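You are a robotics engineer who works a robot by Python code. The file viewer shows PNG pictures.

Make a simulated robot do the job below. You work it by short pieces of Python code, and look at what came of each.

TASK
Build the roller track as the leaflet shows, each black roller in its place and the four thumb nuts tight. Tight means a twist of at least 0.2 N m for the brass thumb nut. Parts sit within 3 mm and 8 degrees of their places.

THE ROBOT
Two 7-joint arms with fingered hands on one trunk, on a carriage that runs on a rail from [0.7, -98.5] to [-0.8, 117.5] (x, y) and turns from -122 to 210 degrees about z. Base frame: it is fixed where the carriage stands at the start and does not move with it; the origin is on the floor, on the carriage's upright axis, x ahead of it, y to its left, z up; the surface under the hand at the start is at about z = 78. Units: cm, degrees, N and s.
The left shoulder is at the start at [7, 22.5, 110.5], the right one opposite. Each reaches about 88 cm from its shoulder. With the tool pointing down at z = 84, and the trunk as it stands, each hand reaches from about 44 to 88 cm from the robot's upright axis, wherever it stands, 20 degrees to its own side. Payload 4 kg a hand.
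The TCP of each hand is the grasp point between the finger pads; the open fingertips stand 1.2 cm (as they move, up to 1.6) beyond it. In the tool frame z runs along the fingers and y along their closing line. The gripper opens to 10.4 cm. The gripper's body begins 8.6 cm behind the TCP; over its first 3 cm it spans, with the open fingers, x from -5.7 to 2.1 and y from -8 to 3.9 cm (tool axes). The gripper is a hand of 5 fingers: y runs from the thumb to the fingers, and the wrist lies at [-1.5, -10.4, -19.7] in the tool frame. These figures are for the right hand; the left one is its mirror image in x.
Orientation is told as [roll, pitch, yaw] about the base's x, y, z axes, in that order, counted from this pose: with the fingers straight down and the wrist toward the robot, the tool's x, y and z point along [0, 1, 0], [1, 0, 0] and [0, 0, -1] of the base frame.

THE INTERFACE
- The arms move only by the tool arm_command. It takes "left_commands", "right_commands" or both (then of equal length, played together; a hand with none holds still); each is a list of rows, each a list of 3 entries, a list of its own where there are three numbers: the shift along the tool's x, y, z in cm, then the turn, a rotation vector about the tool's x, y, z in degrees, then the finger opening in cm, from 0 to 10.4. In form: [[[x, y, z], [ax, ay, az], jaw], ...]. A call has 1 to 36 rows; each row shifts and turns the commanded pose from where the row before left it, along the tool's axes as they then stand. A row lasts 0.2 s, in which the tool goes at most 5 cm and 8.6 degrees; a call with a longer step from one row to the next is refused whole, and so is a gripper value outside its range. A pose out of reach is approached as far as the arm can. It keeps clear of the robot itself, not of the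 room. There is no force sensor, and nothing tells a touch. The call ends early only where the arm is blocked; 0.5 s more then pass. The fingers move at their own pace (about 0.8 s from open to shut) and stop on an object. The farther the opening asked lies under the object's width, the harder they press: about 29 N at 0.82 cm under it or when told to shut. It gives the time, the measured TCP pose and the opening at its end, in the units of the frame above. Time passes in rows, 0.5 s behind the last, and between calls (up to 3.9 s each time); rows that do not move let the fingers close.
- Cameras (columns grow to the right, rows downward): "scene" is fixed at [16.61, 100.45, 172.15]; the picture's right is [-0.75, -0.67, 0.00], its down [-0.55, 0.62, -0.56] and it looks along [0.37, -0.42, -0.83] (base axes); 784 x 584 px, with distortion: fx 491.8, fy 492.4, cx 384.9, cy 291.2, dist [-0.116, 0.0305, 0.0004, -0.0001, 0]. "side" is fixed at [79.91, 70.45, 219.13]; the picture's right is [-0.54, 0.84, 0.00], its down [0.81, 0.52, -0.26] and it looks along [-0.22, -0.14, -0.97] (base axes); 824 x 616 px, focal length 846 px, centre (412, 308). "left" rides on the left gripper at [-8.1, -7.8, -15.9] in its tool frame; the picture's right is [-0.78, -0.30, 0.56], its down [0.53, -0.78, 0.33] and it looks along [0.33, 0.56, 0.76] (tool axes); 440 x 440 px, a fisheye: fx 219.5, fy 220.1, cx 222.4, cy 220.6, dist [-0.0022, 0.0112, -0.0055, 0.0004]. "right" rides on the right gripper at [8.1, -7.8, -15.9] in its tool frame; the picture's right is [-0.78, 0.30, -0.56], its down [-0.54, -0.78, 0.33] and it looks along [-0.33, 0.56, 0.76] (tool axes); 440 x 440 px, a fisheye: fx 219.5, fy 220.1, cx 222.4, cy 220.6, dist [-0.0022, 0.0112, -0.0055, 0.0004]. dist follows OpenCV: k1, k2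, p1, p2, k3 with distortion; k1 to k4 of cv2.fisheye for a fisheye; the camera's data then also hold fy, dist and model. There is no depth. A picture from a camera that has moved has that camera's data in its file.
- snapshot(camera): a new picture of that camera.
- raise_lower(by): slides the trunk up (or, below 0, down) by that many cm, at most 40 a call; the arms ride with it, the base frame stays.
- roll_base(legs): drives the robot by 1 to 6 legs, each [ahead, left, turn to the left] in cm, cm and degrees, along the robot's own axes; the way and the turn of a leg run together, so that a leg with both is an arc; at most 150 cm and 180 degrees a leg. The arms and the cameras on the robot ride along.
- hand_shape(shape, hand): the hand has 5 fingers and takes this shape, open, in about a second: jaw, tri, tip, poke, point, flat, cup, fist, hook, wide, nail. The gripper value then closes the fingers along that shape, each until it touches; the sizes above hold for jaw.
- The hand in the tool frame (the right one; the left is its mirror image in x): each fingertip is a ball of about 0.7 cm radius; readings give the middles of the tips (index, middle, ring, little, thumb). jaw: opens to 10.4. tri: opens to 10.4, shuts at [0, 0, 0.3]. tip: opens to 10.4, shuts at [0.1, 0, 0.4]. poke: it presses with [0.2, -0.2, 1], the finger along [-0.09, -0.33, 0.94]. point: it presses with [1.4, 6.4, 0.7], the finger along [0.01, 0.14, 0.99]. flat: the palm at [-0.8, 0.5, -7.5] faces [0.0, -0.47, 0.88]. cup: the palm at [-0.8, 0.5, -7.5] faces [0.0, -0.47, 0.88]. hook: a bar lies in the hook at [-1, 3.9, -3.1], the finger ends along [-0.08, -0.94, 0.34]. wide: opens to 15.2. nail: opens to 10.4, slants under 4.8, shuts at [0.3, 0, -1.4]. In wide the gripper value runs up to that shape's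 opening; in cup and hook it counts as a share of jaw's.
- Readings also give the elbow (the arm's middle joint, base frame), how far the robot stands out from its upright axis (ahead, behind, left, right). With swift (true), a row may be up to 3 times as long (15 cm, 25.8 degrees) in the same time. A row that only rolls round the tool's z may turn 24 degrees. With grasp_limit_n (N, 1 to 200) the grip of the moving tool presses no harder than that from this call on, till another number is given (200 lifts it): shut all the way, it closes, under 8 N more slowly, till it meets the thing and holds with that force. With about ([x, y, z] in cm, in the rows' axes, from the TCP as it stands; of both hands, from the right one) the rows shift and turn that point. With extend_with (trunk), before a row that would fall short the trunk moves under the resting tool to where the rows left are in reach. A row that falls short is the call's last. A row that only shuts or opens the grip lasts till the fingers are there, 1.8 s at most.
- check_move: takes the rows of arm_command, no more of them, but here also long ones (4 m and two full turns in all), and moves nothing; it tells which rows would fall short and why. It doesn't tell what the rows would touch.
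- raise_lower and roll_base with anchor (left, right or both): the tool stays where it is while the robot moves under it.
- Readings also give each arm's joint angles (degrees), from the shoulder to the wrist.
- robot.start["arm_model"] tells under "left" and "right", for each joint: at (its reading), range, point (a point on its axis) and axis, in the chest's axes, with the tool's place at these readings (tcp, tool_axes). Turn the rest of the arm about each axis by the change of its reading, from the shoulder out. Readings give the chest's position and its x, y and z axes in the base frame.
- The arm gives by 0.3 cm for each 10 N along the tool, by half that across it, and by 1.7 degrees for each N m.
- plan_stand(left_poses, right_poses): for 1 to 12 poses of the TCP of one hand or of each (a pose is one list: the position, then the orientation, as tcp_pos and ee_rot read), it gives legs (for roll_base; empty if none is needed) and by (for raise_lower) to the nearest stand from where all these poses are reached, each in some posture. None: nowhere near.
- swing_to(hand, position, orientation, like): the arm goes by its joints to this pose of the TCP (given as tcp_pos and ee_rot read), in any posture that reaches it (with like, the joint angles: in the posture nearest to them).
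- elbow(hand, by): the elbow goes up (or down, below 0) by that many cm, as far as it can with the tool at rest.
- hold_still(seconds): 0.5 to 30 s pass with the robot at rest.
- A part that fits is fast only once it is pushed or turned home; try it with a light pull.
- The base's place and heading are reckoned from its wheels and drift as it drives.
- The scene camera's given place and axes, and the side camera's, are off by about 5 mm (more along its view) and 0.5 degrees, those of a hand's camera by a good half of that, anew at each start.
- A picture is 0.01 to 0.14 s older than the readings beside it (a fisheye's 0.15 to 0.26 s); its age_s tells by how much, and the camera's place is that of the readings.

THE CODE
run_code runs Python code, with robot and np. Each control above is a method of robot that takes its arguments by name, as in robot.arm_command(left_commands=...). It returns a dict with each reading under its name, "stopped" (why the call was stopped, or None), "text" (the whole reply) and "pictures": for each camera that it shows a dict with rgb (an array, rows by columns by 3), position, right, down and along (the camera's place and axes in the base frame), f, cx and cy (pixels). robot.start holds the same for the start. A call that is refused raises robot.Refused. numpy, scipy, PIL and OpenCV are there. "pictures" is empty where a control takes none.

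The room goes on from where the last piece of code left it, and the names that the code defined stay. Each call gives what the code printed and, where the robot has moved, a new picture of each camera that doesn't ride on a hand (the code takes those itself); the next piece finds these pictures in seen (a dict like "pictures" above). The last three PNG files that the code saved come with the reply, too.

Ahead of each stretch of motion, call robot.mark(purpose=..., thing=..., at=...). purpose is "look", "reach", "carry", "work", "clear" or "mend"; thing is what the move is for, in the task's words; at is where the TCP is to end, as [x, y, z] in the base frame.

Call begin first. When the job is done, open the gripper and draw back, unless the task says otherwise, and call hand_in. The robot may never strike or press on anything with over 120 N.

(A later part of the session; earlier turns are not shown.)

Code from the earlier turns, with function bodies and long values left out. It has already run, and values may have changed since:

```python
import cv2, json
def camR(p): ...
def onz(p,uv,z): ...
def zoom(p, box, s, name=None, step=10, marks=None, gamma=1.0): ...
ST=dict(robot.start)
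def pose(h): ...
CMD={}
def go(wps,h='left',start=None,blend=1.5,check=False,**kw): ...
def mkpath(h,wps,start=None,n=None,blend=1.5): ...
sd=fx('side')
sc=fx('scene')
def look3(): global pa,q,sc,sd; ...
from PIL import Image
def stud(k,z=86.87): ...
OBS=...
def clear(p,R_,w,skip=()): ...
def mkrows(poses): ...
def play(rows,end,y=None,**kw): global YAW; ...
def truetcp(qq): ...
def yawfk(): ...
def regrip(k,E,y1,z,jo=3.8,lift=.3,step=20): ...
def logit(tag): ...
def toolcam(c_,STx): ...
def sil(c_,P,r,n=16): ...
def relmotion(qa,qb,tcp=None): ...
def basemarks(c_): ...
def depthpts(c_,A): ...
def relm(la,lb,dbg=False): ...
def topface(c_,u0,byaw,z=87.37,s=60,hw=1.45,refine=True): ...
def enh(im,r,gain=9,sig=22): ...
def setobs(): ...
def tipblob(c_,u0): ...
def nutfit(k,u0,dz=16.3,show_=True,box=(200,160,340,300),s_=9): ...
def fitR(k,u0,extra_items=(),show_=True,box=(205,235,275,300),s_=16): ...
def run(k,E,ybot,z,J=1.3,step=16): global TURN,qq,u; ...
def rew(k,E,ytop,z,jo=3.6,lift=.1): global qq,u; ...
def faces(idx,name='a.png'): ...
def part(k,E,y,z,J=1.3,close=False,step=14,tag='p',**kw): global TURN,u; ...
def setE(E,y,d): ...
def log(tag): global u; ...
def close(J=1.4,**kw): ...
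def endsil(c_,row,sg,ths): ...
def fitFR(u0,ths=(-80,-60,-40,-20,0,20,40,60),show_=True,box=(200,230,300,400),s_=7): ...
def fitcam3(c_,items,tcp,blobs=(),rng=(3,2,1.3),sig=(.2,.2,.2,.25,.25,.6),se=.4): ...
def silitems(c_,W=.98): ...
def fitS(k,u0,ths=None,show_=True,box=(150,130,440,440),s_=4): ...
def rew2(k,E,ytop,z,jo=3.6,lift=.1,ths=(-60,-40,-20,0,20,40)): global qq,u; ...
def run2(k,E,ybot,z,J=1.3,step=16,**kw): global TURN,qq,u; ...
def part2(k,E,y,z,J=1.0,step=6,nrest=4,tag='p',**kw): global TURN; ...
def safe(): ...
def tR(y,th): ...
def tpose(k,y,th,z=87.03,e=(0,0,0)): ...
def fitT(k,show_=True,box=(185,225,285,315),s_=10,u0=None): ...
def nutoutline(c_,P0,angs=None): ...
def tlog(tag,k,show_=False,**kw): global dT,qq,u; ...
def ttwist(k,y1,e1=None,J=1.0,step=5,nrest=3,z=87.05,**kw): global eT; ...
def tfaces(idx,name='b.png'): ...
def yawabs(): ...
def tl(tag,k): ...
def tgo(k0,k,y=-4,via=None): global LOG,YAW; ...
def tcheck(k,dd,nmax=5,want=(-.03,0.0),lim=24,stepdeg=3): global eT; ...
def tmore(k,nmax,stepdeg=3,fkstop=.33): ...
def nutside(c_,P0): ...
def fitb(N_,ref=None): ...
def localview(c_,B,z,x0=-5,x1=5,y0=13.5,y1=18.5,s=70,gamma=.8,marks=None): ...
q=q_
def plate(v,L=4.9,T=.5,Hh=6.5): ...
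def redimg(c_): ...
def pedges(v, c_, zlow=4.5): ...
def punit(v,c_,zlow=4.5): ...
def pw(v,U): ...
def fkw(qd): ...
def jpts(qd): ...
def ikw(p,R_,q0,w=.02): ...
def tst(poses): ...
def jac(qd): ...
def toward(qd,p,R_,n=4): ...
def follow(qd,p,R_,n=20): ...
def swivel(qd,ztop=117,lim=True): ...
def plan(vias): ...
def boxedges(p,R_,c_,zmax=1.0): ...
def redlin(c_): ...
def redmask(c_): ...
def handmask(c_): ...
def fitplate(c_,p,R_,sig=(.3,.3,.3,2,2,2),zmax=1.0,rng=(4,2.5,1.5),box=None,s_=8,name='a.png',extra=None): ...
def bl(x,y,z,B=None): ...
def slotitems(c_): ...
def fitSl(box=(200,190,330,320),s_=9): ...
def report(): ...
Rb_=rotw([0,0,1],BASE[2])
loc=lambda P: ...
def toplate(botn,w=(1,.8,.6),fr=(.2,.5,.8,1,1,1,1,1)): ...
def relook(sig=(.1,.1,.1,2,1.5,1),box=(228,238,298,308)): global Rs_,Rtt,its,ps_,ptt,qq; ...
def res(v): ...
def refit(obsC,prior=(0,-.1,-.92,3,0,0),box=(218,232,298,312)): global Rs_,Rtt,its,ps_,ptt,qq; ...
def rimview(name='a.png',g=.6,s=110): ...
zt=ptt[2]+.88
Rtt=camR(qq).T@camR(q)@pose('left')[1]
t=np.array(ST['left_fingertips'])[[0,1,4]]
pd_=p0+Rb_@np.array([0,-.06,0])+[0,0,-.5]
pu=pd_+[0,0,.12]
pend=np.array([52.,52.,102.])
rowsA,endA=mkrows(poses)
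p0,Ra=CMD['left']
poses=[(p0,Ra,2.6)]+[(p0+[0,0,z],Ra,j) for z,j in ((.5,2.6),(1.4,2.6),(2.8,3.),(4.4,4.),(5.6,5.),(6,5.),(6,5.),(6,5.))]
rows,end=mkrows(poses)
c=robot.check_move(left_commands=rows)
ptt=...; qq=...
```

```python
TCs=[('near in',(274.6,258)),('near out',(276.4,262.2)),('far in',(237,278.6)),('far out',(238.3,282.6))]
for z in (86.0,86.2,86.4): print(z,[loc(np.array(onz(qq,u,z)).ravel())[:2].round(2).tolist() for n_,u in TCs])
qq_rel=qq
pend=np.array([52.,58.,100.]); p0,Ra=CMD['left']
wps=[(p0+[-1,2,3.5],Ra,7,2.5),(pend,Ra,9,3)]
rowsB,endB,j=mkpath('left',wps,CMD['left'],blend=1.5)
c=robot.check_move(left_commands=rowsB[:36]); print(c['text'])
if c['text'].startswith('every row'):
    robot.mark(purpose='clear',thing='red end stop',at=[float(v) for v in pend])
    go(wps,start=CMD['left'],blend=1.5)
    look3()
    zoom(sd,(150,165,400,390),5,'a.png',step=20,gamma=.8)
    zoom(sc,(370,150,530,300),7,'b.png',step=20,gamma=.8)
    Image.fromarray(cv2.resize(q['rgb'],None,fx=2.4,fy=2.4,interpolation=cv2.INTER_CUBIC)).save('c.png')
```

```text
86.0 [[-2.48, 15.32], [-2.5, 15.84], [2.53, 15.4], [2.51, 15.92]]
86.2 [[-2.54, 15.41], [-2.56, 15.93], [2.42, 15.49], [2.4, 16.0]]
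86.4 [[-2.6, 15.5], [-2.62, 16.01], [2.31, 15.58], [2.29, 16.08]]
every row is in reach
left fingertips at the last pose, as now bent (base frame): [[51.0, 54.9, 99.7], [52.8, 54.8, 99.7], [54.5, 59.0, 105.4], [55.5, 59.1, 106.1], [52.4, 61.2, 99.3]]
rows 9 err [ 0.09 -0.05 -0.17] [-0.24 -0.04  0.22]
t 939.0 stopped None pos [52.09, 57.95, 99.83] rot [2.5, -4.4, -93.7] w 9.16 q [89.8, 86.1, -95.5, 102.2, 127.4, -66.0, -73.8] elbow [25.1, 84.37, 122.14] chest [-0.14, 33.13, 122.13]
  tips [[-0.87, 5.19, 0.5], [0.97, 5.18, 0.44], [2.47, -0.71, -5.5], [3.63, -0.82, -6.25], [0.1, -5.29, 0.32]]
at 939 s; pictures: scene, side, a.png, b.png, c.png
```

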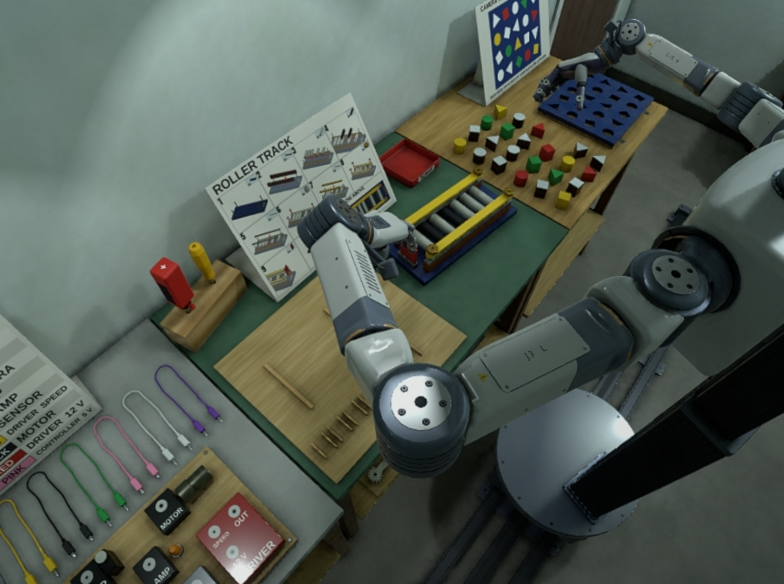

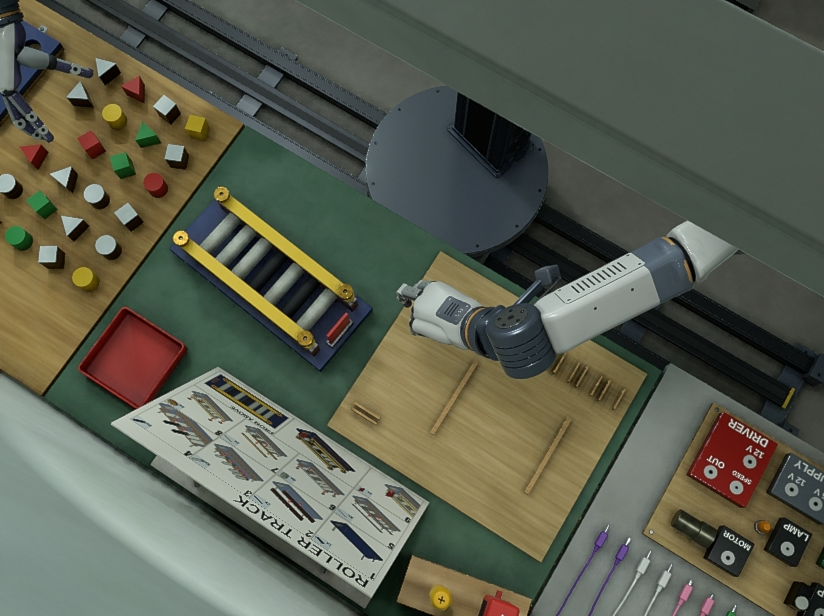

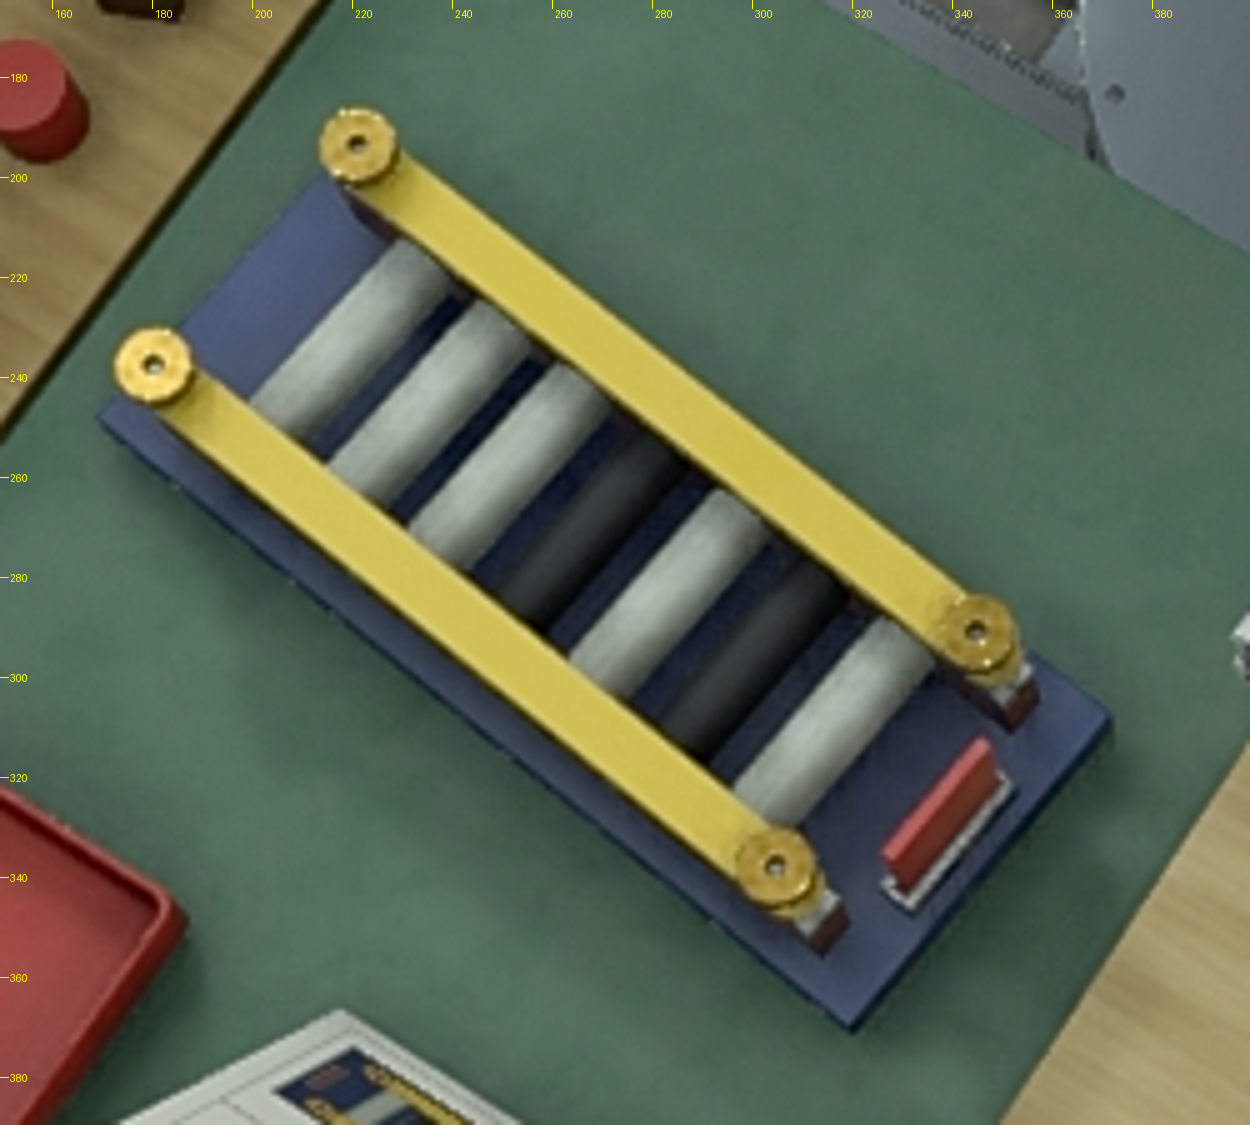

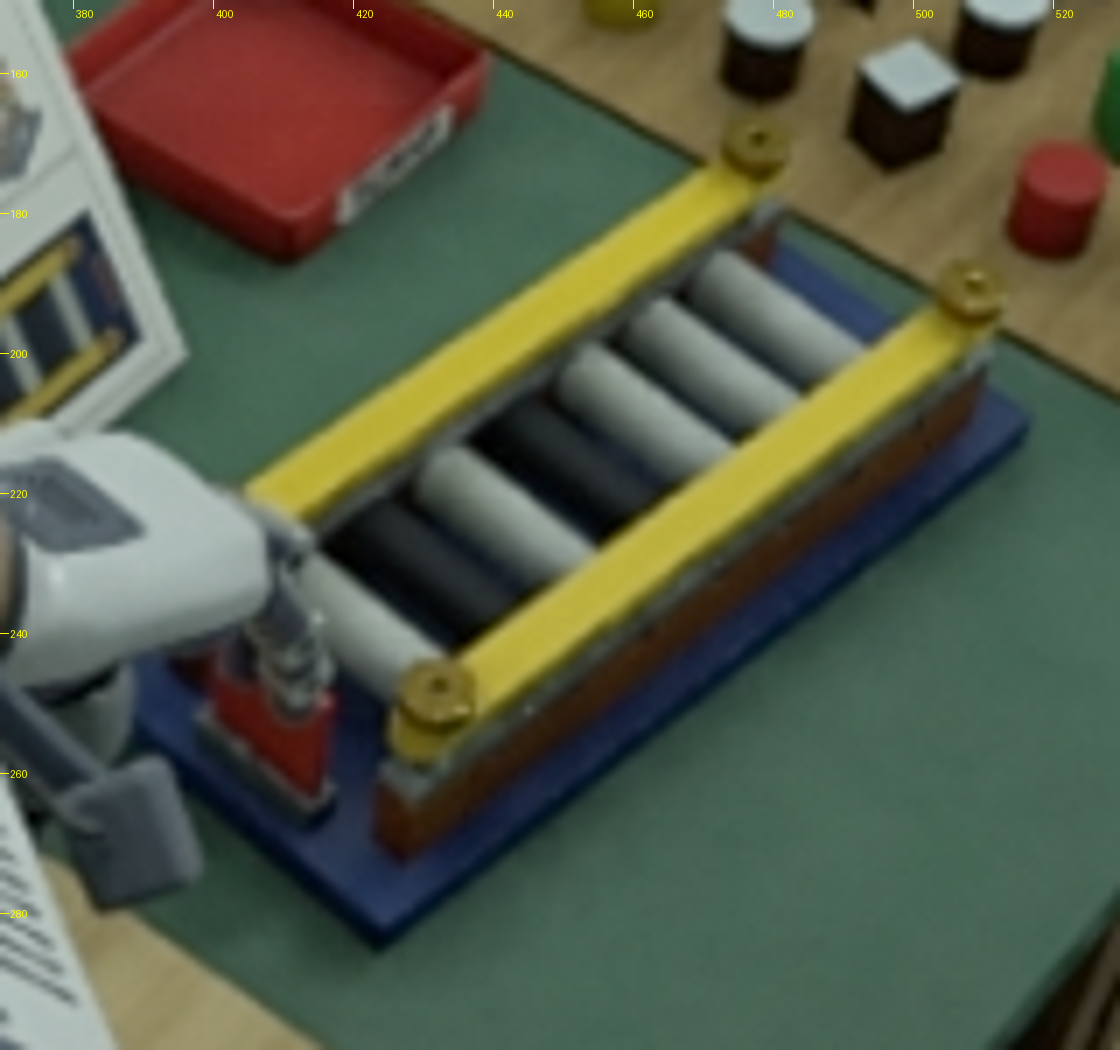

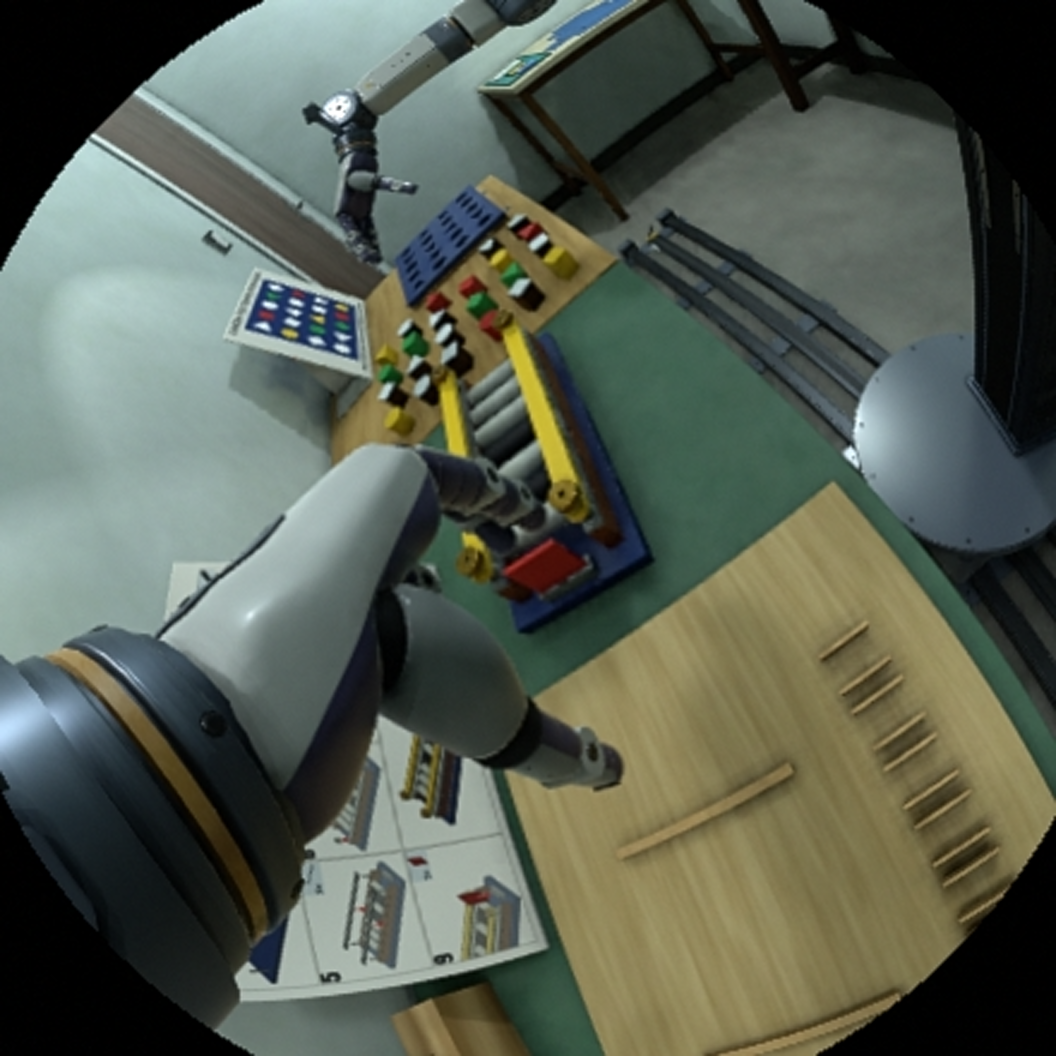

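```python
zoom(sd,(315,302,365,352),18,'a.png',step=5,gamma=.8)
# side camera, relative to the two left nuts
def sloc(u,z): return loc(np.array(onz(sd,u,z)).ravel())
print('nuts',sloc((344.8,290.7),87.38).round(2),sloc((304.8,337.9),87.38).round(2),loc(stud('NL',87.38)).round(2),loc(stud('FL',87.38)).round(2))
for z in (86.0,86.2,86.4): print(z,sloc((346.4,312.9),z).round(2),sloc((326.6,336.0),z).round(2))
print('rim',[sloc(u,81.5).round(2).tolist() for u in ((352.7,322.6),(331.7,347.2),(325.5,342))])
s0=robot.start['pictures']
Image.fromarray(np.hstack([s0['side']['rgb'],sd['rgb']])).save('b.png')
Image.fromarray(np.hstack([s0['scene']['rgb'],sc['rgb']])).save('c.png')
```

```text
nuts [-5.1  13.49 87.38] [ 4.92 13.57 87.38] [-5.   13.5  87.38] [ 5.   13.5  87.38]
86.0 [-2.63 15.77 86.  ] [ 2.33 15.77 86.  ]
86.2 [-2.6  15.82 86.2 ] [ 2.35 15.81 86.2 ]
86.4 [-2.57 15.86 86.4 ] [ 2.38 15.86 86.4 ]
rim [[-2.71, 16.67, 81.5], [2.72, 16.66, 81.5], [2.7, 15.28, 81.5]]
at 939 s; pictures: a.png, b.png, c.png
```

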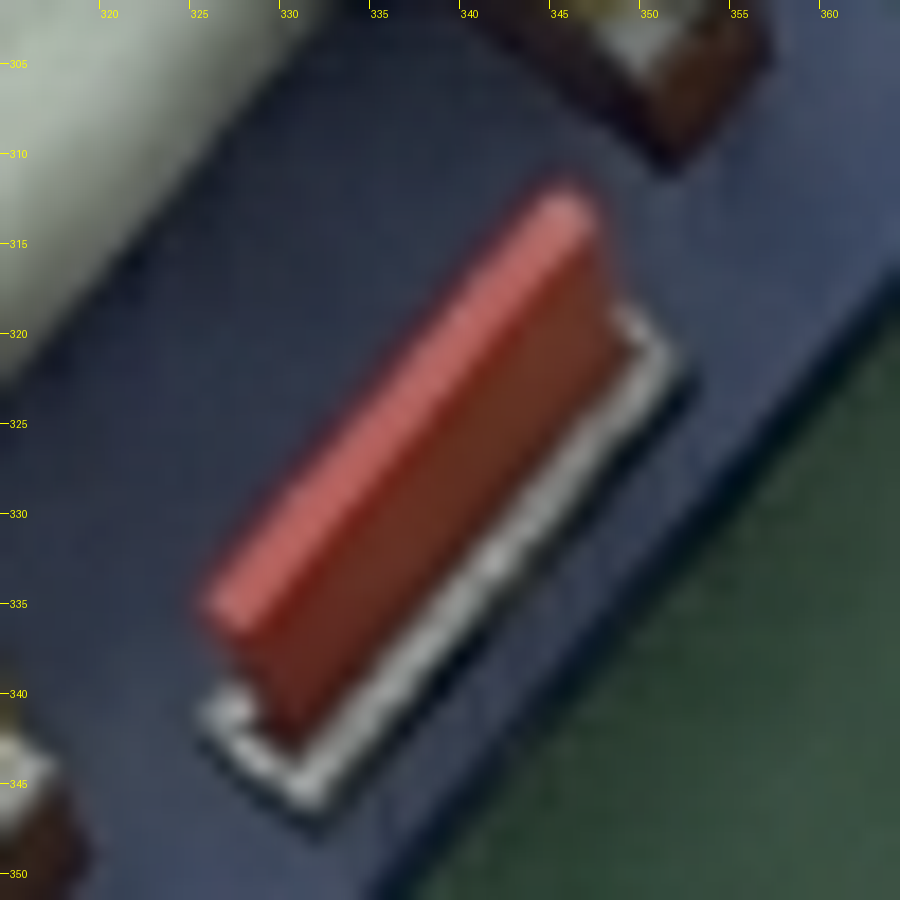

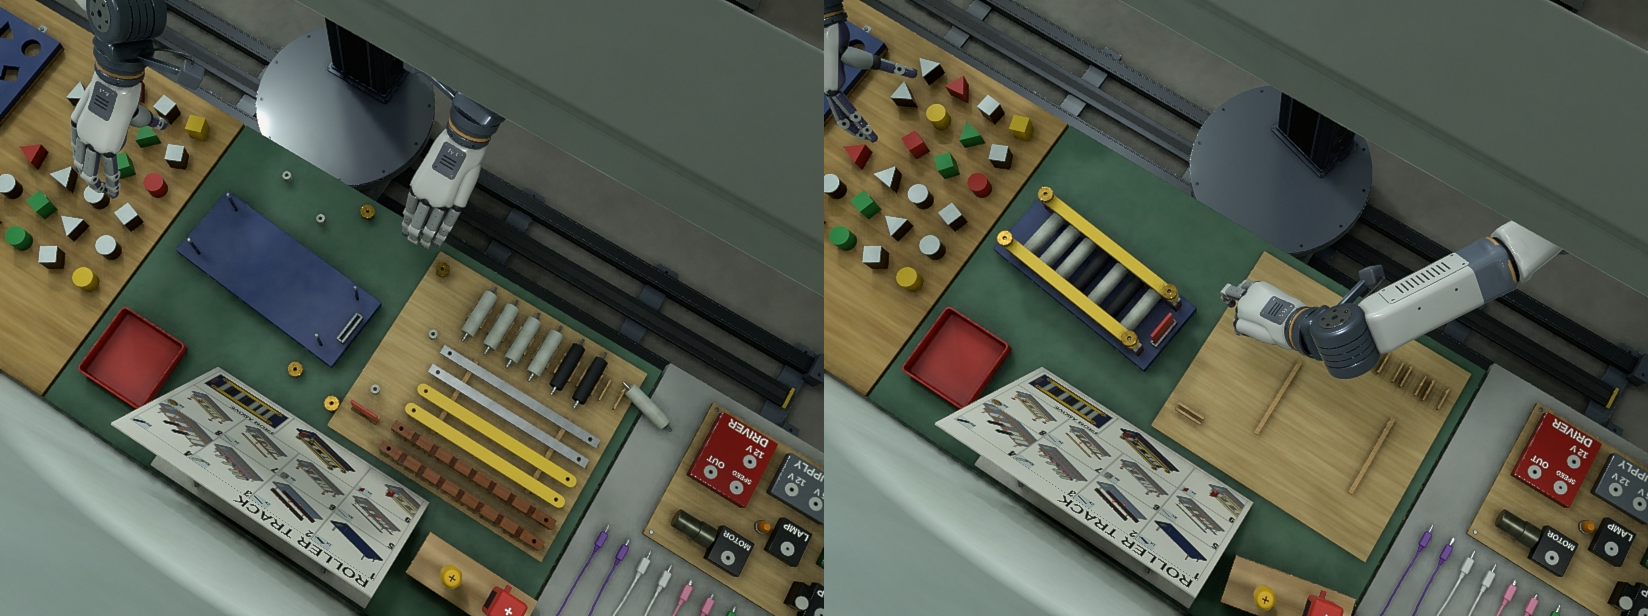

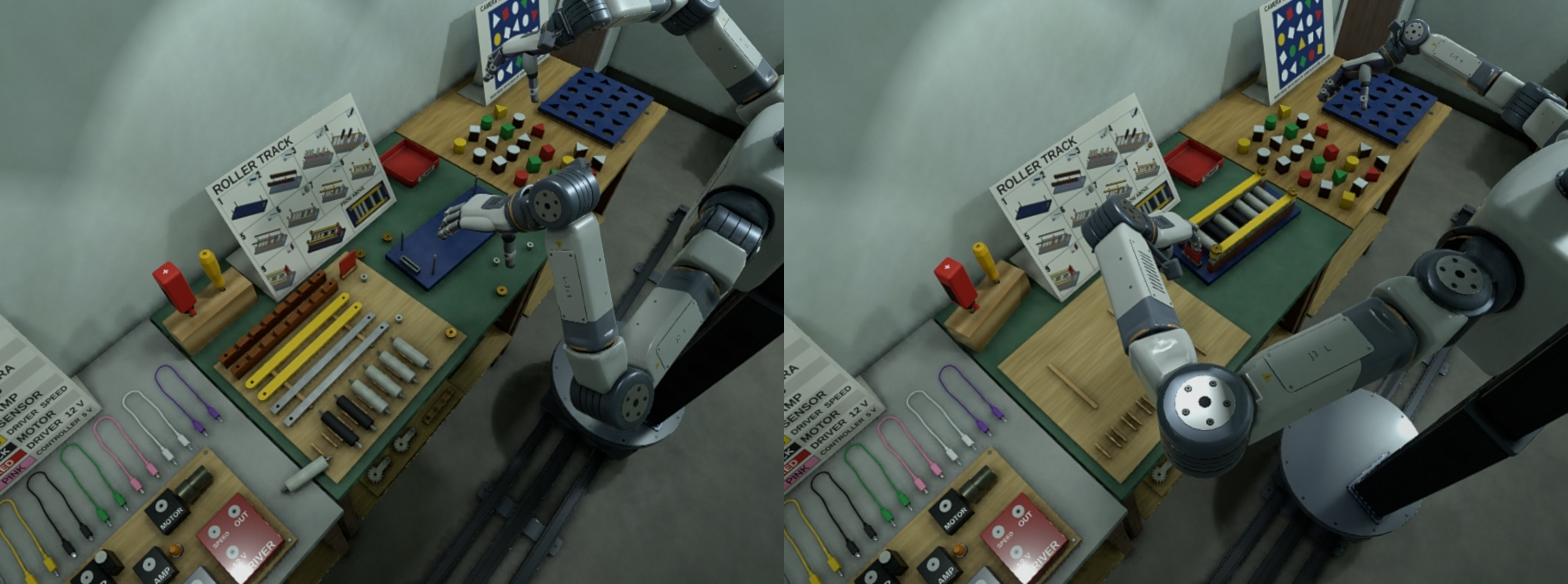

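Request:
hand_in()

```text
Handed in.
```

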